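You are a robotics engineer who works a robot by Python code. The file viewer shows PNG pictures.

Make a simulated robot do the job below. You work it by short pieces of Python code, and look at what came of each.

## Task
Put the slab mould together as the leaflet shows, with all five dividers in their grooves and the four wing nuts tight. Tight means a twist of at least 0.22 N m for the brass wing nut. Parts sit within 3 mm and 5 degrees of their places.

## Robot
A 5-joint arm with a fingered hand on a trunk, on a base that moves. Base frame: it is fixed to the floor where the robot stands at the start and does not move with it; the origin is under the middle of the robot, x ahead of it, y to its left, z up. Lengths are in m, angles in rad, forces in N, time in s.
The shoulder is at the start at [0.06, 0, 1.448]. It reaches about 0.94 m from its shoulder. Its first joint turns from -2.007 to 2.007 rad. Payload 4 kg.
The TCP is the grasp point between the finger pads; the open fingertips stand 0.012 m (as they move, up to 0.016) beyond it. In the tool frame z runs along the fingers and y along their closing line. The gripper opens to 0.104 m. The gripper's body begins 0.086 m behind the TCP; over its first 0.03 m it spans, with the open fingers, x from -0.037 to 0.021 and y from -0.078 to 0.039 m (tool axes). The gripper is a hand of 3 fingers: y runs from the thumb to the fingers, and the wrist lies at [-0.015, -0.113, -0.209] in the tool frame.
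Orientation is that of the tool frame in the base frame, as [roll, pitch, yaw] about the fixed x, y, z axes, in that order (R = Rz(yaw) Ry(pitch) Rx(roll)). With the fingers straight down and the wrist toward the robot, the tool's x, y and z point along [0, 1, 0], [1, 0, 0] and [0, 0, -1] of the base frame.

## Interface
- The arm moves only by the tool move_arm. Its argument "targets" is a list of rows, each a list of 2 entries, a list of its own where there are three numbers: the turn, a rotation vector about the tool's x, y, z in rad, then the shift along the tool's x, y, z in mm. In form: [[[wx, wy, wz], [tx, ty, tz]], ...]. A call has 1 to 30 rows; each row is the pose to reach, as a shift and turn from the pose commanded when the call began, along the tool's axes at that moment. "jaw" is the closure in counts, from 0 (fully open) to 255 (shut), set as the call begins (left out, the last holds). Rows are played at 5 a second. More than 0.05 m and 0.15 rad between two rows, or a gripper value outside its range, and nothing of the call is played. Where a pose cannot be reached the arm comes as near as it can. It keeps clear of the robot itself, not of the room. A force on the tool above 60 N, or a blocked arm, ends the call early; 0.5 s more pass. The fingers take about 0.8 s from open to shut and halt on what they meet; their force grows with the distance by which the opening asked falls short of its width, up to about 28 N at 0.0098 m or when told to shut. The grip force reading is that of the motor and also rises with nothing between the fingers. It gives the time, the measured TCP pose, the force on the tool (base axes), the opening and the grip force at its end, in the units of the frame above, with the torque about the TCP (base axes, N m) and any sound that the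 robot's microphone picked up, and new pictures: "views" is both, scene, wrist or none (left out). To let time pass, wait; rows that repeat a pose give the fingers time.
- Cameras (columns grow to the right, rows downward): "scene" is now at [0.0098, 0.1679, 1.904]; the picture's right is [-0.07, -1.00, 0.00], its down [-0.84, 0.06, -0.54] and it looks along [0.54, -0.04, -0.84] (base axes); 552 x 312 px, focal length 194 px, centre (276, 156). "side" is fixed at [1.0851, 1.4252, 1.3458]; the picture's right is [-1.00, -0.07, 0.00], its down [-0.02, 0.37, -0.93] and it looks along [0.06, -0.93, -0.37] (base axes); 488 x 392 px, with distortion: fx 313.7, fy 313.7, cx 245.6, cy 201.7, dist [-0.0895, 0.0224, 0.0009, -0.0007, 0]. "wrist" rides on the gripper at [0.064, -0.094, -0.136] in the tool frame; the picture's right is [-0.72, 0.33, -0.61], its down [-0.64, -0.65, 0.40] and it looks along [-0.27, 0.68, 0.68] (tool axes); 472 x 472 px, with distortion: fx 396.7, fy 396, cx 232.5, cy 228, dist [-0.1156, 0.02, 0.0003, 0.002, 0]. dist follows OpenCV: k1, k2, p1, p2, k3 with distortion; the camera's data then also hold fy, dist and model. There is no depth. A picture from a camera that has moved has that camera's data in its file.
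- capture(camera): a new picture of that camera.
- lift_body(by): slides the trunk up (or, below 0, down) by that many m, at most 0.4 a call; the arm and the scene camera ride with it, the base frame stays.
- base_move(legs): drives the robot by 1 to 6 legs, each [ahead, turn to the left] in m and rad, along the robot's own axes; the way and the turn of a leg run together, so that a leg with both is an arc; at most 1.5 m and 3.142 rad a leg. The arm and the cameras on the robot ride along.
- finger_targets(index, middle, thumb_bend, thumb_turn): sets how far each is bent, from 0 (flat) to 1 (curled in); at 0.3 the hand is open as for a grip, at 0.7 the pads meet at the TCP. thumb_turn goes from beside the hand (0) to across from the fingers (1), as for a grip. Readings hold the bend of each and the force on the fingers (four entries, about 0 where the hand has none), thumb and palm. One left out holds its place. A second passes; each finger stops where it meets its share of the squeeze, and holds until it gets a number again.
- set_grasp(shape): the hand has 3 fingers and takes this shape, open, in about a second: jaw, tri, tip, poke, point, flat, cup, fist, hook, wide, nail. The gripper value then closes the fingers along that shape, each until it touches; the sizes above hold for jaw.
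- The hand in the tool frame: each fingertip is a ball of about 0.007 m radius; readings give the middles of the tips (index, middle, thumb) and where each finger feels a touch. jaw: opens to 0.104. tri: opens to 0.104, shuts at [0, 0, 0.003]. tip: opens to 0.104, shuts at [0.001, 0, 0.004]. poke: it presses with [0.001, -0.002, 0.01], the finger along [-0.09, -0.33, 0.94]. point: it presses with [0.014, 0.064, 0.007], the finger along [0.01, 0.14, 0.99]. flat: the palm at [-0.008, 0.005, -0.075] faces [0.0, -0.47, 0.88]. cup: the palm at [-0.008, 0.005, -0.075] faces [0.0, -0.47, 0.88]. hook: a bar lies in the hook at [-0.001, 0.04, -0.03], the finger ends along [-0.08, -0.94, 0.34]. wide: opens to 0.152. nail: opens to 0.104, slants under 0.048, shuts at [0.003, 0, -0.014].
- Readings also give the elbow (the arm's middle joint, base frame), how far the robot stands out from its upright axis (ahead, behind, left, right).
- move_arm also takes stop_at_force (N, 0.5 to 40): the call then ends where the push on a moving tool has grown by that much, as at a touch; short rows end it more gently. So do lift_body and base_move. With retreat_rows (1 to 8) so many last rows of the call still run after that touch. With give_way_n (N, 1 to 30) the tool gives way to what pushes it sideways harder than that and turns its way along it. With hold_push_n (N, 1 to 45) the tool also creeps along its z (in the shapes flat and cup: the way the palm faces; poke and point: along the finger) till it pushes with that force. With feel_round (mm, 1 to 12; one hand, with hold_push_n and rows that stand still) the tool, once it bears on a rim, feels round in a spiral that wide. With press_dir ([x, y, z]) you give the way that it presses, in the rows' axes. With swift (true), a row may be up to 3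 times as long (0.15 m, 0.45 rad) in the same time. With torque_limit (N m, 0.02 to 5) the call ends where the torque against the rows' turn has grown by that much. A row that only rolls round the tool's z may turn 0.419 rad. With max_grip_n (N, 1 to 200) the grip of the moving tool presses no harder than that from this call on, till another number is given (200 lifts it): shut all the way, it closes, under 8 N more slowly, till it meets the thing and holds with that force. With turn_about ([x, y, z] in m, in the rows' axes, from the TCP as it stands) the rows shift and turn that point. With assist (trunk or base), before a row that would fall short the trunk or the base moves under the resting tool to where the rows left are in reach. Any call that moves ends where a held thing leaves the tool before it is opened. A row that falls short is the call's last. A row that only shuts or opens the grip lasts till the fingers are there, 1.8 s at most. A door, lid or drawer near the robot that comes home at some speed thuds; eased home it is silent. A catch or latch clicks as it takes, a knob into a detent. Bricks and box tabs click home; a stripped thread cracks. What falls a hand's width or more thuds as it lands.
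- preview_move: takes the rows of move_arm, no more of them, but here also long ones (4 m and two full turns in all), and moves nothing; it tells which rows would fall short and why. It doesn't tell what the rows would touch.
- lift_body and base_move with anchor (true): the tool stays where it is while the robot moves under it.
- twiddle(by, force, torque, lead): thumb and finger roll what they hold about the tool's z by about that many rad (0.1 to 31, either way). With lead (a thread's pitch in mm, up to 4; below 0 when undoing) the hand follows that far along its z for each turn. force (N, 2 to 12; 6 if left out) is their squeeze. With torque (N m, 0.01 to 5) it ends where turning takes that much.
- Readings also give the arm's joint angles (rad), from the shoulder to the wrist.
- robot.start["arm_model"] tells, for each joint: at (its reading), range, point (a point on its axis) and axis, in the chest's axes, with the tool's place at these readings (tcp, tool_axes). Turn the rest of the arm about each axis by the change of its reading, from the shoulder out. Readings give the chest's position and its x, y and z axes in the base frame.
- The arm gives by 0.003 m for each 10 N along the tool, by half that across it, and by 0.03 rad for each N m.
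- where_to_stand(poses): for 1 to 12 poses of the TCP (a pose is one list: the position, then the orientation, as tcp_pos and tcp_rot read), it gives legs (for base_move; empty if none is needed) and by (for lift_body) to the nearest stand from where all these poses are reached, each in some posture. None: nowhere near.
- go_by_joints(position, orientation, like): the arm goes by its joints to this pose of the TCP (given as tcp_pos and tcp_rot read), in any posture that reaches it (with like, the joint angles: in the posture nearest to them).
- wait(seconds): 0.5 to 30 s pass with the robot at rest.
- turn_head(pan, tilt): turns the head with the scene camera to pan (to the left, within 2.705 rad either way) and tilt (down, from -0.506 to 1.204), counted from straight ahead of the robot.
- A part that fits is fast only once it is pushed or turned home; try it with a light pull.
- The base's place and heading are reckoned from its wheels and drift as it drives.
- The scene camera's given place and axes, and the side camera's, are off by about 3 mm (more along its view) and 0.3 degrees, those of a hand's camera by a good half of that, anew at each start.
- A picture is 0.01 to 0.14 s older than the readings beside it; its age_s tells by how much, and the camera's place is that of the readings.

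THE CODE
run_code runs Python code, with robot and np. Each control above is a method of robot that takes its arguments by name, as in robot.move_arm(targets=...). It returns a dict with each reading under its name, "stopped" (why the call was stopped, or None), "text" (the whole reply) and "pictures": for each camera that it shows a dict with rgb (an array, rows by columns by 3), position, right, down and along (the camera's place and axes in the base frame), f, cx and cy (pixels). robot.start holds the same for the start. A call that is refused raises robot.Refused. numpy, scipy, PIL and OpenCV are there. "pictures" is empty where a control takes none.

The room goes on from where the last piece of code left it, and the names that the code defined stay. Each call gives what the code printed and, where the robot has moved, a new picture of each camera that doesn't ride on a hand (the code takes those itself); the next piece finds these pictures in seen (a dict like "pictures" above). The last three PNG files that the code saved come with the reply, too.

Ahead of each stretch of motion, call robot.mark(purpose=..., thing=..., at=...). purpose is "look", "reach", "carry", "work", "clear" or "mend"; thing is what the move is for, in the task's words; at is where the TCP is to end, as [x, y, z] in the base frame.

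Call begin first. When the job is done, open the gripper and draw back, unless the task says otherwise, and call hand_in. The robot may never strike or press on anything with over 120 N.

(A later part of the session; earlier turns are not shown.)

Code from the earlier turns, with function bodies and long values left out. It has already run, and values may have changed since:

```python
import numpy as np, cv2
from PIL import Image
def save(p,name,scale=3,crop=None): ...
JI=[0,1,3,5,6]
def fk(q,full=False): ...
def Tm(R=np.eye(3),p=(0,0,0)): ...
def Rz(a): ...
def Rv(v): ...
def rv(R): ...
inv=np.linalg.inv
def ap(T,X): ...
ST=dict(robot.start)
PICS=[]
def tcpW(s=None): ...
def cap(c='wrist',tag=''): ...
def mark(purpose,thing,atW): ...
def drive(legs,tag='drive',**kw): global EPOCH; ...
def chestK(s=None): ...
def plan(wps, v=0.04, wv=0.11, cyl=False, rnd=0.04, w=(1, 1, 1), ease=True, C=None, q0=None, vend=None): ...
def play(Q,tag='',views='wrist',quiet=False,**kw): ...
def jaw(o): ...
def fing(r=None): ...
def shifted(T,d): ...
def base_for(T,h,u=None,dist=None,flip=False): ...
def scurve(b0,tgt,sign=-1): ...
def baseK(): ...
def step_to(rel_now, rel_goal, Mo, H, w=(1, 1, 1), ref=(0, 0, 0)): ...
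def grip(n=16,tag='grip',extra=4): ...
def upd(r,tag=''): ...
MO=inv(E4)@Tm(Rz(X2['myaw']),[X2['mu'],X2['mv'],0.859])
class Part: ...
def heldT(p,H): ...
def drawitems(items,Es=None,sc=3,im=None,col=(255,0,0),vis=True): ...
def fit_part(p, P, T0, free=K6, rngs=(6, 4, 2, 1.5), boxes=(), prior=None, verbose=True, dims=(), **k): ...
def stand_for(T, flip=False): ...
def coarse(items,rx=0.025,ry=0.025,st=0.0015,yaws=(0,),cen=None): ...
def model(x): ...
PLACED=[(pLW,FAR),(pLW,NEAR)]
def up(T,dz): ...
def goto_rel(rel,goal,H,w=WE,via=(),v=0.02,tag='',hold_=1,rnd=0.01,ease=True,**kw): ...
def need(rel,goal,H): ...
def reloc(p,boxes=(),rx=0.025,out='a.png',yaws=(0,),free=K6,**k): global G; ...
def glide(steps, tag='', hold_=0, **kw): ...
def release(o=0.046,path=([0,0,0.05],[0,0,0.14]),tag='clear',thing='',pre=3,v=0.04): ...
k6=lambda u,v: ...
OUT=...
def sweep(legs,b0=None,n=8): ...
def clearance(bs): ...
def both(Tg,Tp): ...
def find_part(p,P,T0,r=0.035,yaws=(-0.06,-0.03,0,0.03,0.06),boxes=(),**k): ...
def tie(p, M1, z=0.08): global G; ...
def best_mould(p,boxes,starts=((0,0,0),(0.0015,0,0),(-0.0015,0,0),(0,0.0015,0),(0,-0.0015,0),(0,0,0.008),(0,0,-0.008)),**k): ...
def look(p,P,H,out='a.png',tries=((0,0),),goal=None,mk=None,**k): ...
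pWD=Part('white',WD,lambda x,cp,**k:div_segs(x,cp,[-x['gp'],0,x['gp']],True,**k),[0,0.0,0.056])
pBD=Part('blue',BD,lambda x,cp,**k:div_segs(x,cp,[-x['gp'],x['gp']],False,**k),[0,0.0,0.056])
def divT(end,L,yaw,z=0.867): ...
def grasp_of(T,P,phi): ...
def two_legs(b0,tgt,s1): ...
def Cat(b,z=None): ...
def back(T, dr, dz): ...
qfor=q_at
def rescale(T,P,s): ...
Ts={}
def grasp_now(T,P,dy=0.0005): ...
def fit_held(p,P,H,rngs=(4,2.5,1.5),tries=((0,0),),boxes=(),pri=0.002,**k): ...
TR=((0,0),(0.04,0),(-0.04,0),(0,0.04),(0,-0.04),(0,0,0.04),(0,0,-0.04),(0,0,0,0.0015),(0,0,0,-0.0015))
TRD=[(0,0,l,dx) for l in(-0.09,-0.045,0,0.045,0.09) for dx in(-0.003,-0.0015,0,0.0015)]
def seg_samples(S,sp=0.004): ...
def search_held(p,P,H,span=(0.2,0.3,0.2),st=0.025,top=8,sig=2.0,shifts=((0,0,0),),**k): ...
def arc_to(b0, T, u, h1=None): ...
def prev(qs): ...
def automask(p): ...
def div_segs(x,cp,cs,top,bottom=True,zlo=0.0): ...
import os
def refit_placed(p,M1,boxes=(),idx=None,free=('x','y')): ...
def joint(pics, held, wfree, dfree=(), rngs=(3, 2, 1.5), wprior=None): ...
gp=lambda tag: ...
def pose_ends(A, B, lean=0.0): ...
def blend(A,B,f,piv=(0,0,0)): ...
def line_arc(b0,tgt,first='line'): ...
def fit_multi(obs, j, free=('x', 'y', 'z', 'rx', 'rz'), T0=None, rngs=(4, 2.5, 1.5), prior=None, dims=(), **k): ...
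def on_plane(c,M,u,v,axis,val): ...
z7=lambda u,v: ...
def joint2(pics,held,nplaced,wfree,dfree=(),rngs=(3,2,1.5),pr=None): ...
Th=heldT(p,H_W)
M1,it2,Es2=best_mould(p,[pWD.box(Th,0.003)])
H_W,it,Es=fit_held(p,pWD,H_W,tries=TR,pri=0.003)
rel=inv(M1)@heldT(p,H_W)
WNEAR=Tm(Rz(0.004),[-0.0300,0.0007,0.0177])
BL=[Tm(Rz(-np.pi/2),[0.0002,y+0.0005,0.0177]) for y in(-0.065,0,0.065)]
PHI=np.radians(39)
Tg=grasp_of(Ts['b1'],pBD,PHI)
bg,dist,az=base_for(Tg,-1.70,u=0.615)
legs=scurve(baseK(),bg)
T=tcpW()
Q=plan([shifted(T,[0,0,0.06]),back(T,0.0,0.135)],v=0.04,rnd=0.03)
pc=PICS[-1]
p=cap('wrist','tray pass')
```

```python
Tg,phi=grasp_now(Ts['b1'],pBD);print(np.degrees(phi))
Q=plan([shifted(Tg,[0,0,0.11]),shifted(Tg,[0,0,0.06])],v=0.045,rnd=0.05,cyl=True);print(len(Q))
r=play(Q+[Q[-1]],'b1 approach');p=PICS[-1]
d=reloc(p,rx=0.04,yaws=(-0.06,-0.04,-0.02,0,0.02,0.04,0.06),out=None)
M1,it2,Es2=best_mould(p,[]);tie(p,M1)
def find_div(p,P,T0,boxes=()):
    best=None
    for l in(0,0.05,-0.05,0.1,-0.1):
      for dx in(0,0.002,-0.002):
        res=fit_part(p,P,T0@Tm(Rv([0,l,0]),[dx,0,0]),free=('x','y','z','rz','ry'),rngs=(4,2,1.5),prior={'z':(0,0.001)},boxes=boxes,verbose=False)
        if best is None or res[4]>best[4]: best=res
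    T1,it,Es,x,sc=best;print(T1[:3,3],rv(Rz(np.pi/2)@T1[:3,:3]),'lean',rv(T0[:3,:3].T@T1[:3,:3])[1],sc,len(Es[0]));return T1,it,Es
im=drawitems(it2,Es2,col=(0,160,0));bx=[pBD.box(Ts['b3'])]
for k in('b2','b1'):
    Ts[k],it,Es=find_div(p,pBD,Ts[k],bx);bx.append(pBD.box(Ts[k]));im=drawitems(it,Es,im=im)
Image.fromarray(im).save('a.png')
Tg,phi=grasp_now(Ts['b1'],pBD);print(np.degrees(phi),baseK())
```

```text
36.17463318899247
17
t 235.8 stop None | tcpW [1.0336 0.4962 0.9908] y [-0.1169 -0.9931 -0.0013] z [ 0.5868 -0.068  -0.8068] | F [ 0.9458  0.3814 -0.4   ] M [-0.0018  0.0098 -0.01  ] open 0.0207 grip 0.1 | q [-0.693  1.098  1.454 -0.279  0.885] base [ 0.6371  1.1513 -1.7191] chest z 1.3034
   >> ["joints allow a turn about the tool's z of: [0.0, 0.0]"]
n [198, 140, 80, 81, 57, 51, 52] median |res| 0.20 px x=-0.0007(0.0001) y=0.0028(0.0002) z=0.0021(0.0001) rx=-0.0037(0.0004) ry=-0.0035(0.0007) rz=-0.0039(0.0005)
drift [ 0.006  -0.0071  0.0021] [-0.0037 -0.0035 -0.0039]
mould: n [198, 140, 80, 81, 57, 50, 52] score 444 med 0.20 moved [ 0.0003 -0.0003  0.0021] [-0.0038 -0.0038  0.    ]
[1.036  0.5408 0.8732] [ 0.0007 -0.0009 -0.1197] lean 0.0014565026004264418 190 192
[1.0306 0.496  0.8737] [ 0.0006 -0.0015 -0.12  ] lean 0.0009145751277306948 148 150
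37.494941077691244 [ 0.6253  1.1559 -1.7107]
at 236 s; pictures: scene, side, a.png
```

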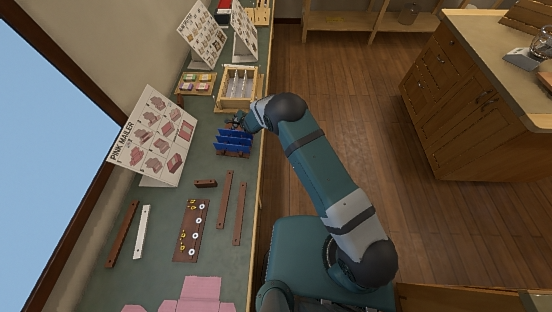

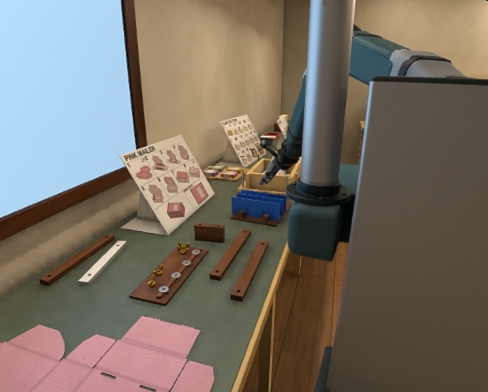

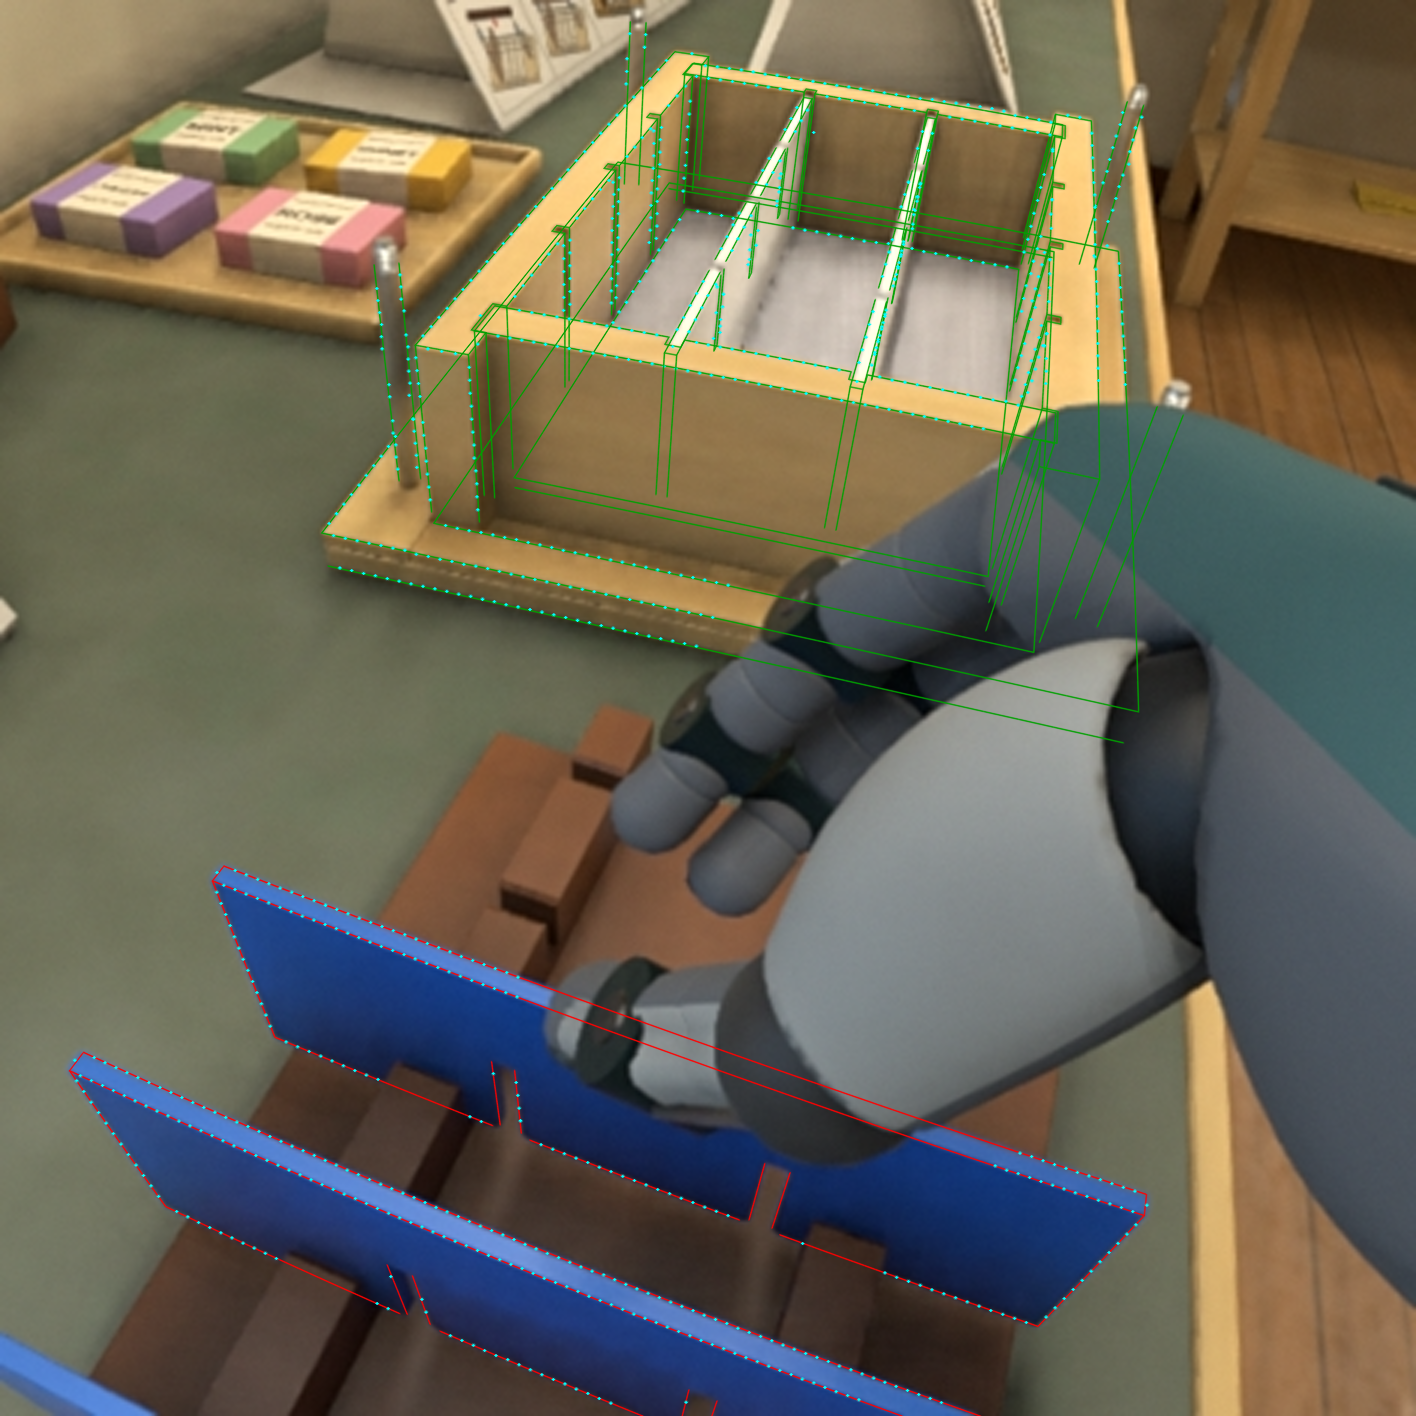

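```python
def pick_div(k,P,boxes,dy=0.0015):
    Tu=Ts[k];Tu=Tm(Rz(np.arctan2(Tu[1,0],Tu[0,0])),ap(Tu,[0,0,0.012])-[0,0,0.012])
    Tg,phi=grasp_now(Tu,P,dy=dy);print('phi',np.degrees(phi))
    Q=plan([shifted(Tg,[0,0,0.03]),Tg],v=0.012,rnd=0.012);r=play(Q,k+' down',views=None)
    r=grip(14,k+' grip');p=cap('wrist',k+' gripped')
    H0=inv(heldT(p,np.eye(4)))@Tu
    H,it,Es=fit_held(p,P,H0,boxes=boxes,tries=TRD,pri=0.004);print(heldT(p,H));Image.fromarray(drawitems(it,Es)[500:]).save('b.png');return H
H_B=pick_div('b1',pBD,bx[:2])
```

```text
phi 37.41823239670218
t 237.8 stop None | tcpW [1.0372 0.4948 0.9306] y [-0.1177 -0.993   0.0037] z [ 0.6014 -0.0742 -0.7955] | F [-0.015   0.6081  0.3   ] M [-0.0121 -0.0431 -0.05  ] open 0.0207 grip 0.0 | q [-0.698  1.276  1.297 -0.316  0.901] base [ 0.6276  1.1565 -1.7152] chest z 1.3034
   >> ["joints allow a turn about the tool's z of: [0.0, 0.0]"]
   >> ['mean force: [-0.1, -0.03, 0.18]', 'touch: [[0.0068, -0.0003, 0.0037], [-0.0106, -0.0003, 0.0033], [0.0003, -0.0046, 0.003]]', "joints allow a turn about the tool's z of: [0.0, 0.0]"]
bend [0.7, 0.7, 0.68, 1.0] ff [6.2, 2.6, 0.0, 0.0, 9.0, 0.0] tips [[0.0059, 0.0043, 0.0041], [-0.0117, 0.0059, 0.003], [0.0002, -0.0093, 0.0022]] touch [[0.0068, -0.0003, 0.0037], [-0.0106, -0.0003, 0.0033], [0.0003, -0.0046, 0.003]]
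bend [0.7, 0.71, 0.68, 1.0] ff [8.6, 3.7, 0.1, 0.0, 12.5, 0.0] tips [[0.0072, 0.004, 0.004], [-0.0115, 0.0051, 0.0034], [0.0002, -0.0093, 0.0022]] touch [[0.0063, 0.0, 0.0032], [-0.0106, 0.0003, 0.0028], [0.0002, -0.0038, 0.0018]]
t 239.6 stop None | tcpW [1.0373 0.4948 0.9306] y [-0.1175 -0.9931  0.0021] z [ 0.6016 -0.0728 -0.7955] | F [0.5892 0.1132 0.3   ] M [ 0.0117 -0.0079 -0.03  ] open 0.0012 grip 13.6 | q [-0.698  1.278  1.295 -0.316  0.901] base [ 0.6276  1.1565 -1.7152] chest z 1.3034
held: score 199 of 203 turn in hand [0.0062 0.0054 0.0193] grip point [ 0.0001 -0.0025  0.002 ]
[[-0.1005  0.9949 -0.0067  1.0301]
 [-0.9949 -0.1006 -0.0047  0.4979]
 [-0.0053  0.0062  1.      0.8754]
 [ 0.      0.      0.      1.    ]]
at 240 s; pictures: scene, side, b.png
```

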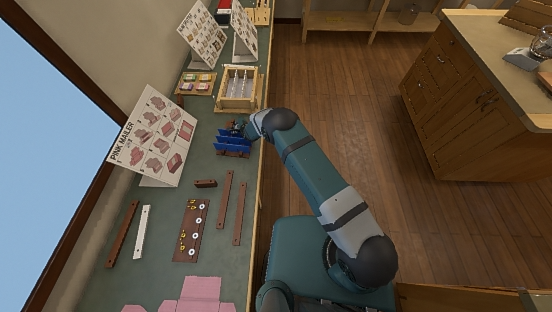

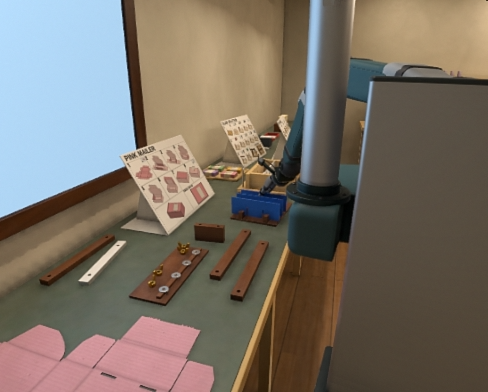

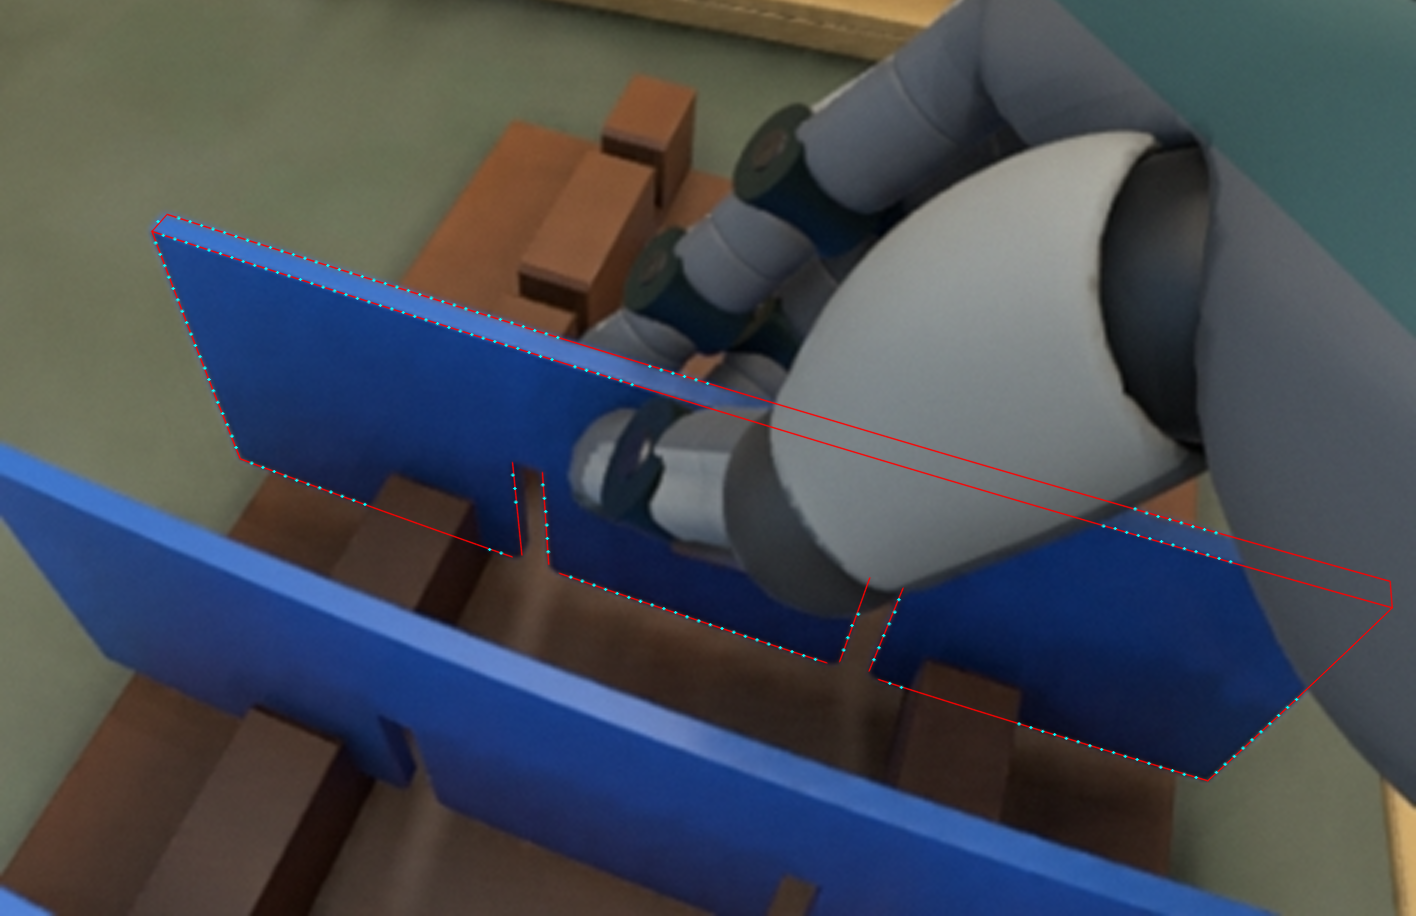

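```python
def lift_div(k,P,H,goal,thing,dz=0.12):
    mark('carry',thing,(MO@goal@inv(H))[:3,3])
    T=tcpW();Q=plan([shifted(T,[0,0,dz])],v=0.025)
    r=play(Q,k+' lift');p=PICS[-1]
    tr=search_held(p,P,H,span=(0.1,0.1,0.15),top=6)
    H,it,Es=fit_held(p,P,H,tries=tr,pri=0.004);print(heldT(p,H))
    Image.fromarray(drawitems(it,Es)[500:]).save('a.png');return H
H_B=lift_div('b1',pBD,H_B,BL[0],'first blue divider')
Tpl=MO@up(BL[0],0.0)@inv(H_B)
for u in(0.56,0.575,0.59,0.605):
    lg,be=arc_to(baseK(),Tpl,u)
    try: q=qfor(Tpl,Cat(be))[JI]
    except Exception as e: q='far'
    print(np.array(lg),be,q,clearance(sweep(lg)),(Cat(be)@fk(np.array(ST['joint angles']))@H_B)[:3,3])
```

```text
t 241.5 stop None | tcpW [1.0381 0.4936 1.0514] y [-0.1177 -0.993   0.0037] z [ 0.6014 -0.0742 -0.7955] | F [ 0.1625  0.744  -1.    ] M [ 0.0117 -0.0079 -0.04  ] open 0.0013 grip 14.0 | q [-0.698  0.991  1.461 -0.195  0.901] base [ 0.6276  1.1565 -1.7152] chest z 1.3034
   >> ['touch: [[0.0072, -0.0007, 0.0044], [-0.0115, 0.0011, 0.003], [-0.0003, -0.0039, 0.0027]]', "joints allow a turn about the tool's z of: [0.0, 0.0]"]
held: score 204 of 226 turn in hand [ 0.0029 -0.0048  0.0481] grip point [ 0.0001 -0.0023  0.0021]
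[[-0.0527  0.9987 -0.011   1.0312]
 [-0.9985 -0.0527  0.0008  0.4967]
 [ 0.0003  0.0109  1.      0.9953]
 [ 0.      0.      0.      1.    ]]
[[ 0.3329 -0.1192]] [ 0.56    0.8301 -1.8294] far 0.05370795730853178 [0.8842 0.1265 0.9957]
[[ 0.3615 -0.003 ]] [ 0.575   0.7983 -1.7132] [-0.7245  1.6401  0.4767  0.1453  0.889 ] 0.03299165493248325 [0.9786 0.137  0.9957]
[[0.3909 0.0954]] [ 0.59    0.7672 -1.6147] [-0.626   1.435   0.9125 -0.0854  0.889 ] 0.01721469969663229 [1.0566 0.1487 0.9957]
[[0.4207 0.1798]] [ 0.605   0.7367 -1.5303] [-0.5416  1.3272  1.1599 -0.2249  0.889 ] 0.0251699950787197 [1.1221 0.1598 0.9957]
at 241 s; pictures: scene, side, a.png
```

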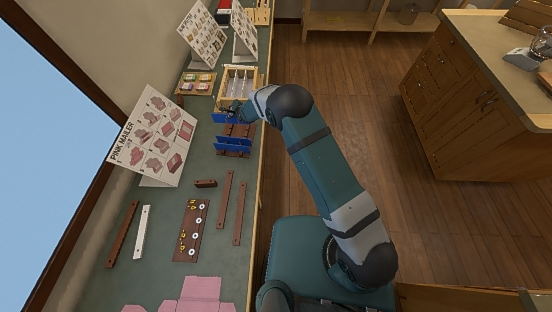

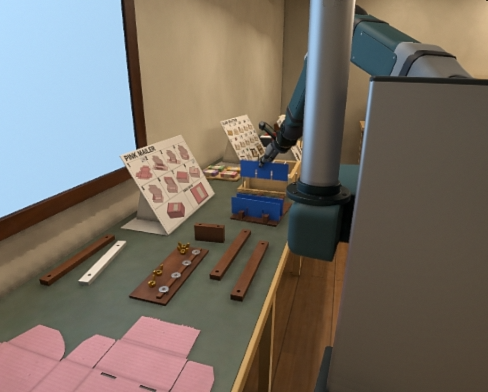

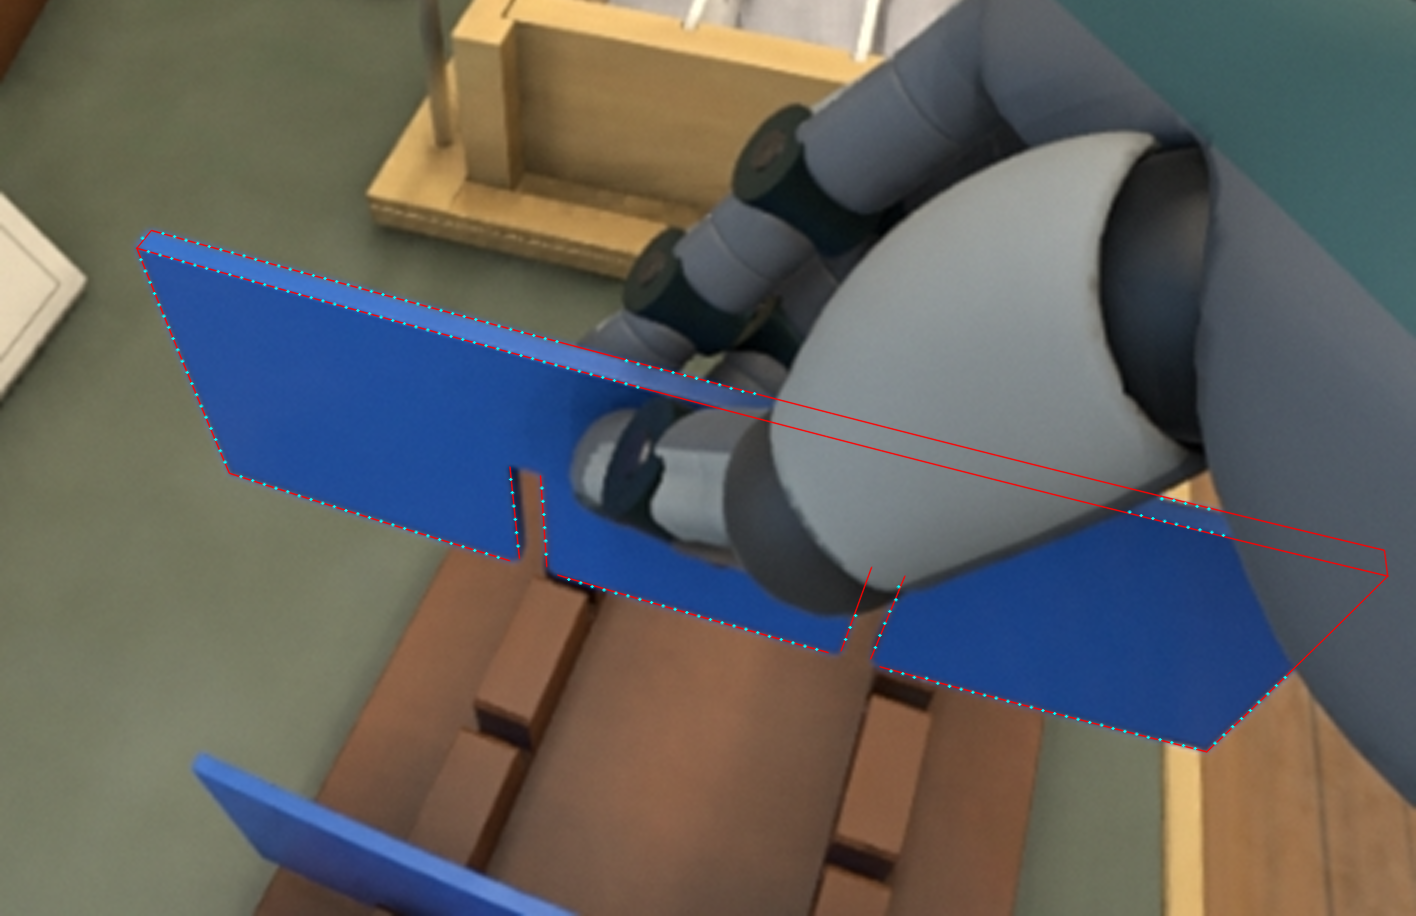

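```python
for j in range(3):
  Tpl=MO@BL[j]@inv(H_B)
  for u in(0.575,0.59,0.605,0.62):
    lg,be=arc_to(baseK(),Tpl,u);o=[]
    for z in(1.303,1.263):
        try: o.append(qfor(Tpl,Cat(be,z))[3].round(2))
        except Exception as e: o.append('far')
    print(j,np.array(lg),be,o,round(clearance(sweep(lg)),3),(Cat(be)@fk(np.array(ST['joint angles']))@H_B)[:3,3])
print(OUT)
```

```text
0 [[ 0.3615 -0.003 ]] [ 0.575   0.7983 -1.7132] [np.float64(0.48), np.float64(0.66)] 0.033 [0.9786 0.137  0.9957]
0 [[0.3909 0.0954]] [ 0.59    0.7672 -1.6147] [np.float64(0.91), np.float64(1.01)] 0.017 [1.0566 0.1487 0.9957]
0 [[0.4207 0.1798]] [ 0.605   0.7367 -1.5303] [np.float64(1.16), np.float64(1.24)] 0.025 [1.1221 0.1598 0.9957]
0 [[0.4507 0.2531]] [ 0.62    0.7069 -1.4571] [np.float64(1.35), np.float64(1.42)] 0.01 [1.1779 0.1694 0.9957]
1 [[ 0.2899 -0.0735]] [ 0.575   0.871  -1.7836] [np.float64(0.21), np.float64(0.51)] 0.051 [0.931  0.1829 0.9957]
1 [[0.3206 0.0551]] [ 0.59    0.8377 -1.6551] [np.float64(0.86), np.float64(0.96)] 0.041 [1.0313 0.201  0.9957]
1 [[0.3518 0.1604]] [ 0.605   0.8055 -1.5497] [np.float64(1.13), np.float64(1.21)] 0.041 [1.1108 0.2187 0.9957]
1 [[0.3829 0.2485]] [ 0.62    0.7744 -1.4616] [np.float64(1.34), np.float64(1.41)] 0.021 [1.1755 0.2344 0.9957]
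2 [[ 0.2158 -0.197 ]] [ 0.575   0.9469 -1.9071] [np.float64(0.21), np.float64(0.21)] 0.095 [0.8436 0.2202 0.9957]
2 [[ 0.2486 -0.01  ]] [ 0.59    0.9103 -1.7202] [np.float64(0.77), np.float64(0.88)] 0.094 [0.989  0.2462 0.9957]
2 [[0.282  0.1312]] [ 0.605   0.8753 -1.579 ] [np.float64(1.1), np.float64(1.18)] 0.072 [1.0934 0.274  0.9957]
2 [[0.315 0.242]] [ 0.62    0.8421 -1.4681] [np.float64(1.32), np.float64(1.39)] 0.043 [1.1719 0.2985 0.9957]
[[ 0.295   0.    ]
 [ 0.2935  0.0295]
 [ 0.2891  0.0586]
 [ 0.2818  0.0872]
 [ 0.2717  0.1149]
 [ 0.2589  0.1414]
 [ 0.2435  0.1666]
 [ 0.2256  0.19  ]
 [ 0.2055  0.2116]
 [ 0.1834  0.2311]
 [ 0.1594  0.2482]
 [ 0.1338  0.2629]
 [ 0.1069  0.275 ]
 [ 0.0789  0.2842]
 [ 0.0501  0.2907]
 [ 0.0209  0.2943]
 [-0.0086  0.2949]
 [-0.038   0.2925]
 [-0.067   0.2873]
 [-0.0954  0.2792]
 [-0.1228  0.2682]
 [-0.1489  0.2546]
 [-0.1736  0.2385]
 [-0.1966  0.22  ]
 [-0.2175  0.1993]
 [-0.2363  0.1765]
 [-0.2528  0.1521]
 [-0.2667  0.1261]
 [-0.278   0.0988]
 [-0.2864  0.0706]
 [-0.292   0.0416]
 [-0.2947  0.0123]
 [-0.2945 -0.0172]
 [-0.2913 -0.0465]
 [-0.2852 -0.0754]
 [-0.2763 -0.1035]
 [-0.2645 -0.1305]
 [-0.2502 -0.1563]
 [-0.2333 -0.1805]
 [-0.2142 -0.2029]
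 [-0.1928 -0.2233]
 [-0.1696 -0.2414]
 [-0.1446 -0.2571]
 [-0.1182 -0.2703]
 [-0.0907 -0.2807]
 [-0.0622 -0.2884]
 [-0.0331 -0.2931]
 [-0.0037 -0.295 ]
 [ 0.0258 -0.2939]
 [ 0.055  -0.2898]
 [ 0.0837 -0.2829]
 [ 0.1115 -0.2731]
 [ 0.1382 -0.2606]
 [ 0.1635 -0.2455]
 [ 0.1872 -0.228 ]
 [ 0.2091 -0.2081]
 [ 0.2288 -0.1862]
 [ 0.2462 -0.1625]
 [ 0.2612 -0.1371]
 [ 0.2736 -0.1103]
 [ 0.2833 -0.0824]
 [ 0.2901 -0.0537]
 [ 0.294  -0.0245]
 [-0.09   -0.328 ]
 [-0.045  -0.328 ]
 [ 0.     -0.328 ]
 [ 0.045  -0.328 ]
 [ 0.09   -0.328 ]
 [-0.09    0.328 ]
 [-0.045   0.328 ]
 [ 0.      0.328 ]
 [ 0.045   0.328 ]
 [ 0.09    0.328 ]]
at 241 s; pictures: none, as the robot has not moved
```

```python
mark('carry','first blue divider',(MO@BL[2]@inv(H_B))[:3,3])
gE=up(BL[2],0.072)@Tm(Rv([0.02,0,0]))
lg,be=arc_to(baseK(),MO@gE@inv(H_B),0.60);print(lg,be)
r=drive(lg,'to mould b1')
def at_mould(P,H,g,rx=0.03,w_=(0.5,0.6,3)):
    p=cap('wrist','at mould')
    H,it,Es=fit_held(p,P,H,tries=TR,pri=0.004)
    d=reloc(p,boxes=[P.box(heldT(p,H),0.001)],rx=rx,yaws=(-0.04,-0.02,0,0.02,0.04),out=None)
    H,M1,rel=look(p,P,H,goal=g,pri=0.004)
    Tn=need(rel,g,H);print(baseK(),stand_for(Tn)[:2])
    qg,e,er=step_to(rel,g,MO,H,w_);print(qg[JI],e,er);return p,H,M1,rel
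p,H_B,M1,rel=at_mould(pBD,H_B,gE)
o_=refit_placed(p,M1,[pBD.box(heldT(p,H_B),0.001)],idx=(0,1,4,5))
```

```text
[[np.float64(0.2927736740471455), np.float64(0.10239312611034858)]] [ 0.6     0.8648 -1.6078]
t 243.8 stop None | tcpW [1.0791 0.2464 1.0502] y [-0.011  -0.9999  0.0037] z [ 0.6051 -0.0096 -0.7961] | F [-0.6231  0.5931 -1.1   ] M [-0.0023 -0.0412  0.03  ] open 0.0014 grip 13.4 | q [-0.698  0.991  1.461 -0.195  0.901] base [ 0.5983  0.8658 -1.6032] chest z 1.3042
held: score 202 of 216 turn in hand [0.0161 0.0424 0.0348] grip point [-0.     -0.0019  0.0021]
n [123, 142, 37, 94, 25, 27, 28] median |res| 0.24 px x=-0.0004(0.0000) y=0.0000(0.0001) z=0.0010(0.0001) rx=-0.0028(0.0006) ry=-0.0017(0.0006) rz=0.0051(0.0003)
drift [0.001  0.0046 0.001 ] [-0.0028 -0.0017  0.0051]
held: score 200 of 215 turn in hand [ 0.0002 -0.      0.0001] grip point [-0.0001 -0.0019  0.0021]
mould: n [122, 143, 37, 93, 25, 27, 28] score 291 med 0.24 moved [ 0.0001 -0.0002  0.001 ] [-0.003  -0.0019 -0.    ]
ends [ 0.1129  0.1249  0.1371 -0.072   0.1055  0.1324] err [-0.0497  0.0212  0.0446] [0.0029 0.0471 0.1048]
[ 0.6011  0.8588 -1.6083] (np.float64(-0.0950943155712486), np.float64(0.6536213792491533))
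[-0.6312  1.1462  1.3251 -0.2551  0.9605] [-0. -0.  0.] [0.0666 0.0371 0.0027]
0 lw [0.0983 0.0004 0.0117] [0. 0. 0.] was [0.0981 0.0004] 102 138
1 lw [-0.0978  0.0008  0.0117] [-0.  0. -0.] was [-0.0978  0.0005] 21 38
4 white [0.0311 0.0016 0.0177] [ 0. -0.  0.] was [0.031  0.0016] 22 27
5 white [-0.0303  0.0007  0.0177] [0. 0. 0.] was [-0.03    0.0007] 18 28
at 244 s; pictures: scene, side, a.png
```

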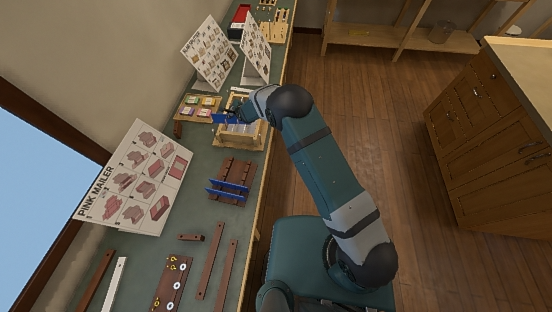

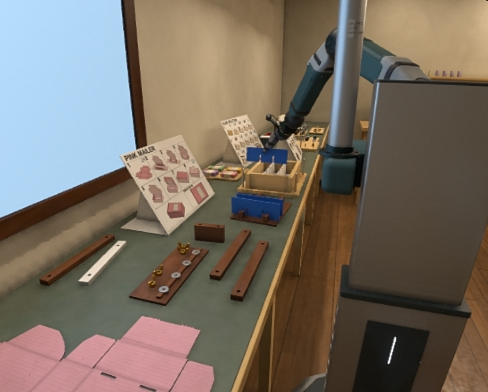

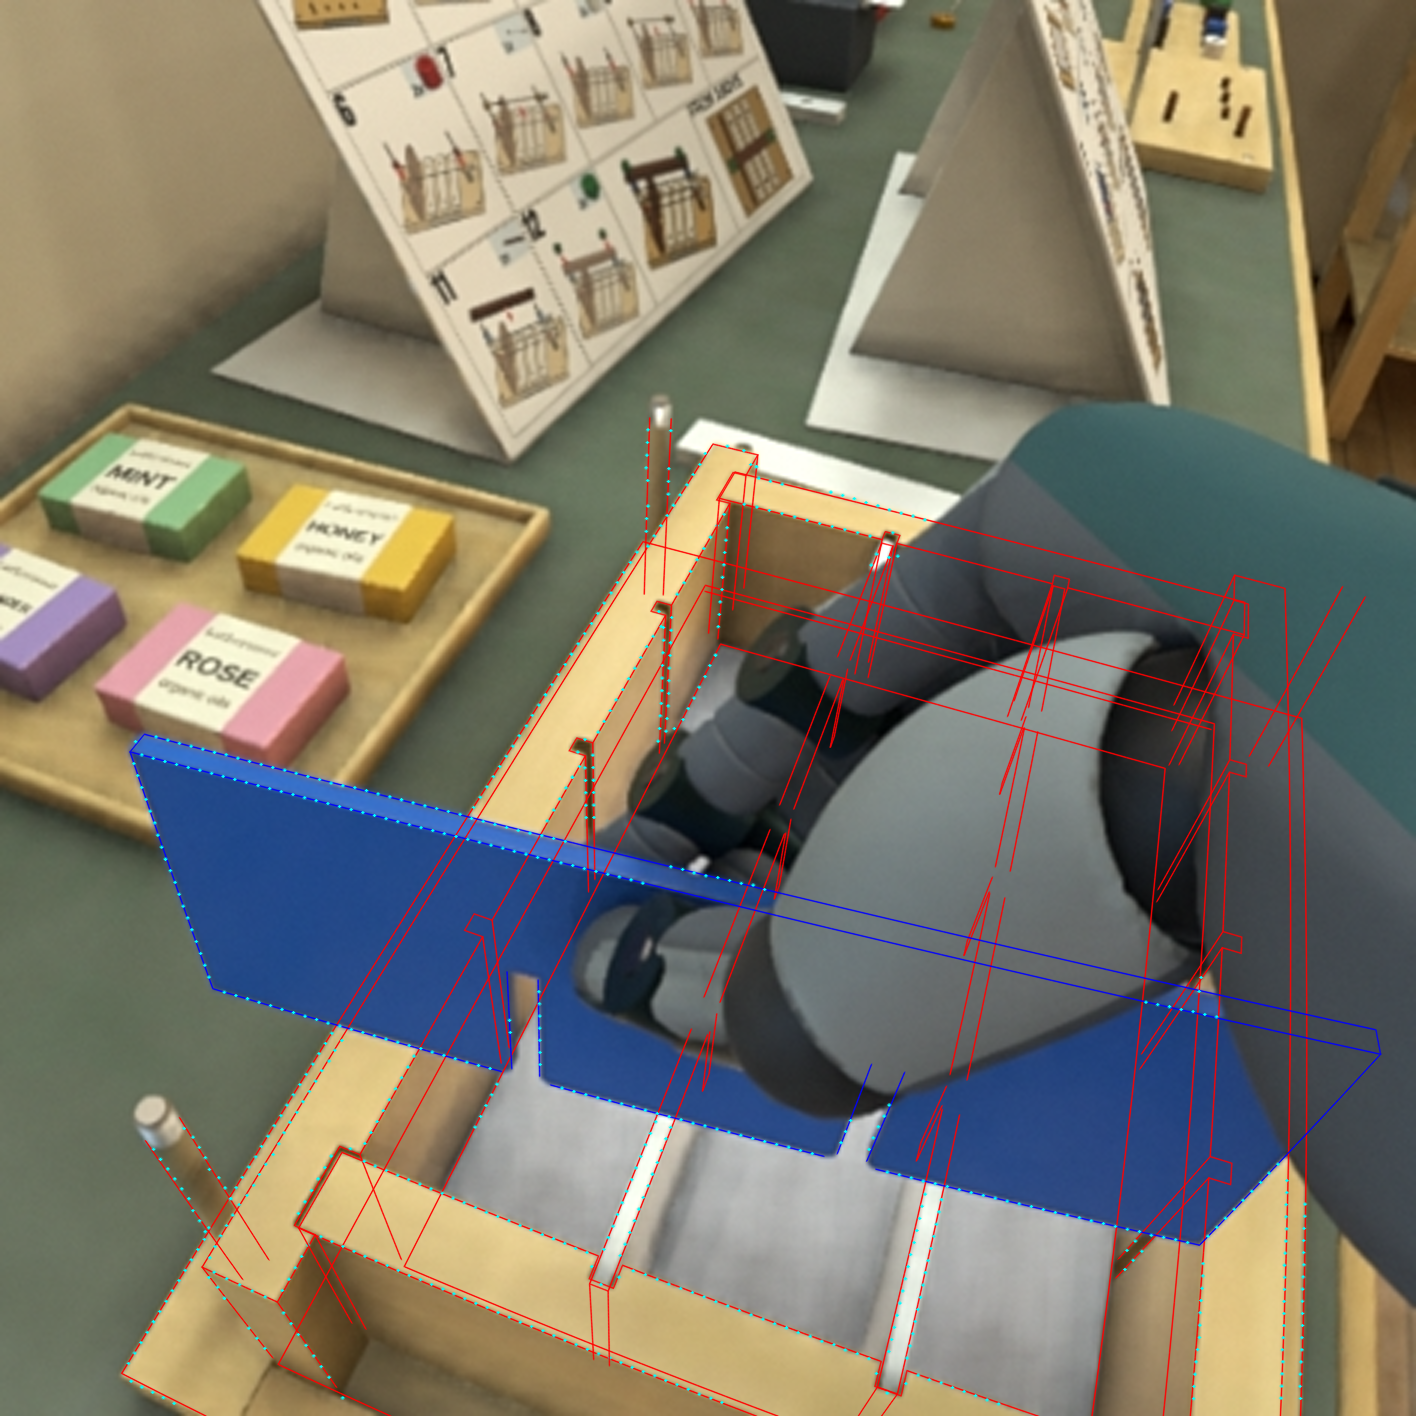

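```python
r=upd(robot.wait(seconds=1.0));fing(r)
p=cap('wrist','b1 settle');H2,it,Es=fit_held(p,pBD,H_B,pri=0.004)
print(rv(H2[:3,:3].T@np.eye(3)),H2)
```

```text
bend [0.7, 0.7, 0.68, 1.0] ff [8.5, 4.4, 0.0, 0.0, 13.0, 0.1] tips [[0.0072, 0.004, 0.004], [-0.0107, 0.0062, 0.0038], [0.0002, -0.0093, 0.0022]] touch [[0.006, -0.0003, 0.0038], [-0.0108, 0.0008, 0.0034], [0.0002, -0.0044, 0.0033]]
held: score 201 of 216 turn in hand [-0.0005  0.0002 -0.0002] grip point [-0.     -0.0018  0.0021]
[-1.9669 -1.8071 -0.6871] [[ 0.0529  0.8074  0.5877 -0.039 ]
 [ 0.9938 -0.0999  0.0477 -0.0035]
 [ 0.0972  0.5816 -0.8077  0.0405]
 [ 0.      0.      0.      1.    ]]
at 245 s; pictures: scene, side
```

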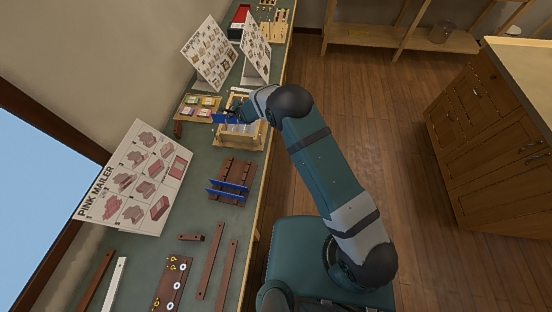

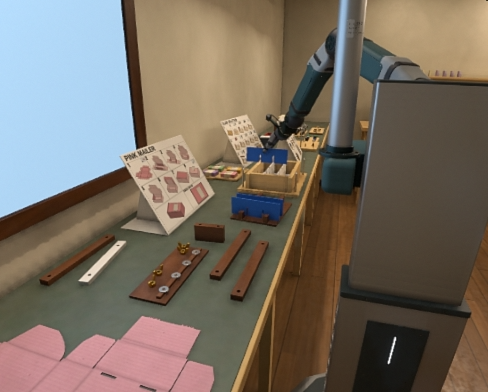

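```python
H_B,M1,rel=look(p,pBD,H2,pri=0.004,out='c.png');os.remove('c.png')
for w_ in((0.5,0.6,3),(0.5,1.2,3)):
  for g in (up(BL[1],0.074),BL[1]):
    qg,e,er=step_to(rel,g,MO,H_B,w_);print(qg[JI],e,er)
r=prev([qg])
```

```text
held: score 201 of 216 turn in hand [-0.  0. -0.] grip point [-0.     -0.0018  0.0021]
mould: n [121, 143, 36, 93, 25, 26, 28] score 289 med 0.23 moved [0.0005 0.0004 0.0019] [-0.003  -0.0018  0.0002]
ends [ 0.1128  0.1251  0.1372 -0.0721  0.1058  0.1326] err
[-0.5894  1.2899  0.9859 -0.0479  0.8936] [-0. -0.  0.] [0.0357 0.0168 0.0014]
[-0.5895  1.488   0.8106 -0.0708  0.8938] [-0. -0. -0.] [0.0358 0.0168 0.0014]
[-0.5894  1.2858  1.0029 -0.0748  0.8936] [-0. -0.  0.] [0.0432 0.0051 0.0017]
[-0.5895  1.4834  0.829  -0.0986  0.8938] [-0. -0.  0.] [0.0433 0.0051 0.0017]
every row is in reach
fingertips at the last pose, as now bent (base frame): [[1.037, -0.101, 0.935], [1.023, -0.099, 0.925], [1.034, -0.086, 0.932]]
at 245 s; pictures: scene, side
```

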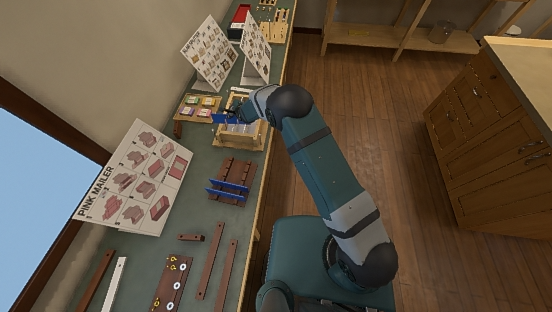

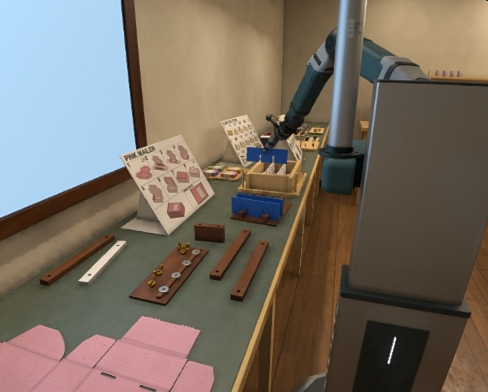

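```python
mark('carry','first blue divider',(MO@BL[1]@inv(H_B))[:3,3])
g=pose_ends([0.0933,0.0004,0.0965],[-0.0925,0.0006,0.0900]);print(g)
r=goto_rel(rel,g,H_B,w=(0.5,0.6,3),via=[up(g,0.02)],v=0.025,rnd=0.02,tag='b1 over')
p=PICS[-1]
H_B,M1,rel=look(p,pBD,H_B,goal=g,pri=0.004,tries=TR)
o_=refit_placed(p,M1,[pBD.box(heldT(p,H_B),0.001)],idx=(0,1,4,5))
```

```text
[[-0.0011  0.9994 -0.035   0.0004]
 [-1.     -0.0011  0.      0.0005]
 [ 0.      0.035   0.9994  0.0932]
 [ 0.      0.      0.      1.    ]]
left over [0.0113 0.0056 0.0004]
t 246.7 stop None | tcpW [1.055  0.1282 1.01  ] y [-0.123  -0.9916  0.041 ] z [ 0.6183 -0.1089 -0.7784] | F [-0.0682 -0.7248  0.2   ] M [ 0.016   0.0233 -0.03  ] open 0.0014 grip 13.6 | q [-0.59   1.283  1.007 -0.075  0.897] base [ 0.601   0.863  -1.6085] chest z 1.3039
   >> ['touch: [[0.0059, 0.0004, 0.0044], [-0.0114, 0.0005, 0.0024], [0.0006, -0.0029, 0.0031]]', "joints allow a turn about the tool's z of: [0.0, 0.0]"]
held: score 185 of 213 turn in hand [-0.0001  0.0039  0.0008] grip point [ 0.     -0.0018  0.0022]
mould: n [69, 152, 52, 0, 46, 71, 29] score 335 med 0.16 moved [ 0.0003 -0.0008  0.0009] [-0.0059 -0.0034 -0.0009]
ends [ 0.0935  0.0009  0.0979 -0.0923  0.0007  0.0895] err [-0.0003  0.0002  0.0004] [0.0104 0.0118 0.0022]
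0 lw [0.0981 0.0007 0.0117] [ 0. -0. -0.] was [0.0981 0.0004] 139 152
1 lw [-0.0978  0.0009  0.0117] [-0.  0.  0.] was [-0.0978  0.0005] 47 49
4 white [0.031  0.0017 0.0177] [ 0. -0. -0.] was [0.031  0.0016] 42 72
5 white [-0.0301  0.0012  0.0177] [ 0. -0.  0.] was [-0.03    0.0007] 16 27
at 247 s; pictures: scene, side, a.png
```

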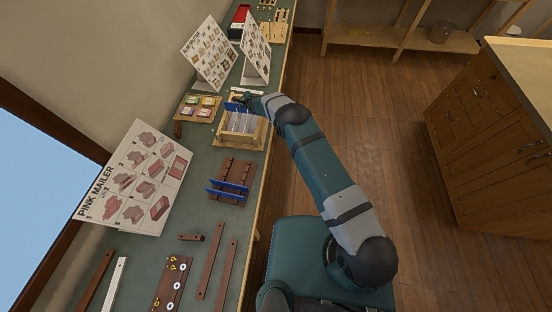

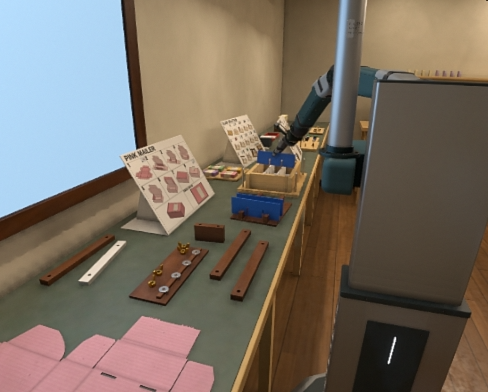

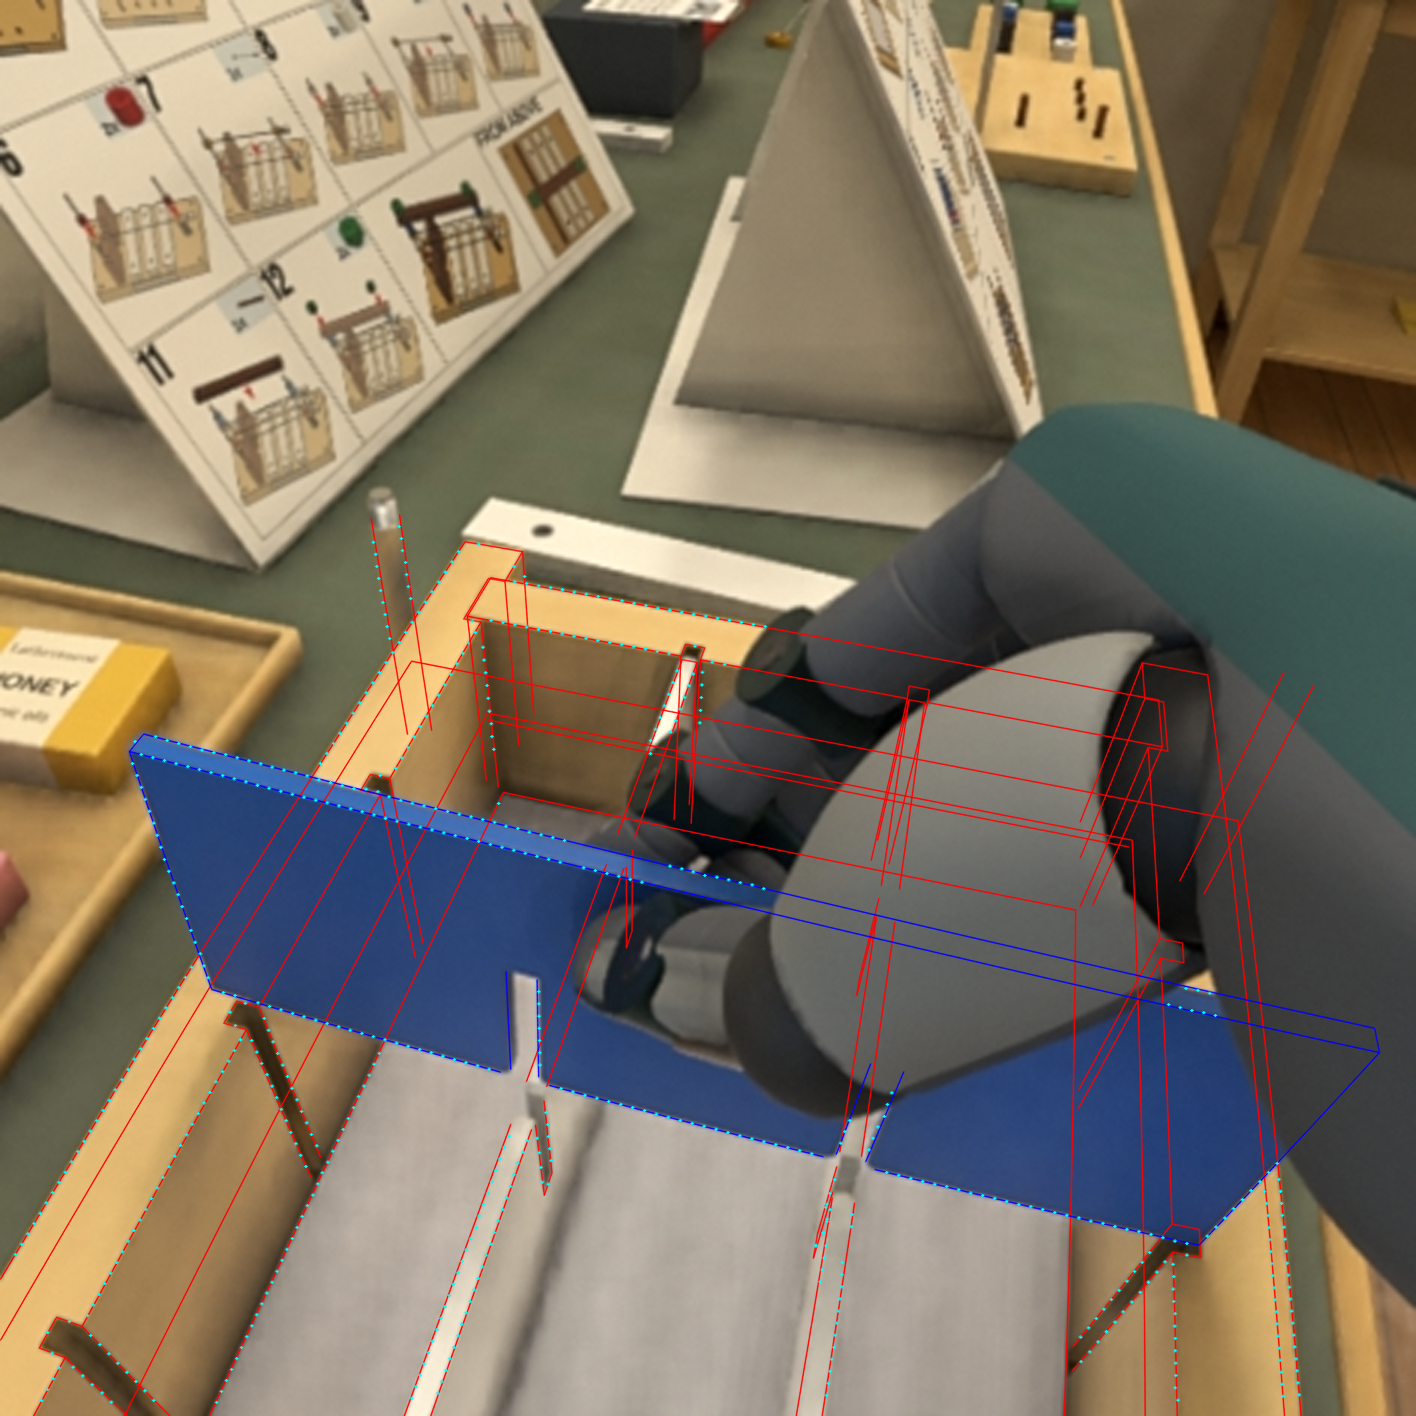

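```python
r=glide([([-0.0004,0,-0.003],2),([-0.0004,0,-0.019],8)],tag='b1 enter',stop_at_force=2)
p=PICS[-1]
H_B,M1,rel=look(p,pBD,H_B,goal=BL[1],pri=0.004,tries=TR)
```

```text
t 249.0 stop None | tcpW [1.0538 0.129  0.99  ] y [-0.1214 -0.9918  0.0403] z [ 0.6154 -0.1071 -0.7809] | F [-0.0369  0.1966 -0.9   ] M [0.0098 0.0018 0.01  ] open 0.0006 grip 13.9 | q [-0.588  1.328  0.972 -0.089  0.895] base [ 0.6003  0.8629 -1.6076] chest z 1.3039
   >> ['touch: [[0.0055, -0.0004, 0.0049], [-0.0105, 0.0008, 0.0034], [0.0012, -0.0042, 0.0026]]', "joints allow a turn about the tool's z of: [0.0, 0.0]"]
held: score 182 of 208 turn in hand [-0.0005  0.0032 -0.0021] grip point [-0.     -0.0018  0.0021]
mould: n [54, 170, 48, 0, 50, 85, 43] score 308 med 0.13 moved [-0.0008  0.001  -0.0003] [-0.0009 -0.0033  0.0016]
ends [ 0.0933  0.0004  0.0788 -0.0925  0.001   0.0707] err [-0.0002  0.0002  0.057 ] [ 0.0437  0.0105 -0.0033]
at 249 s; pictures: scene, side, a.png
```

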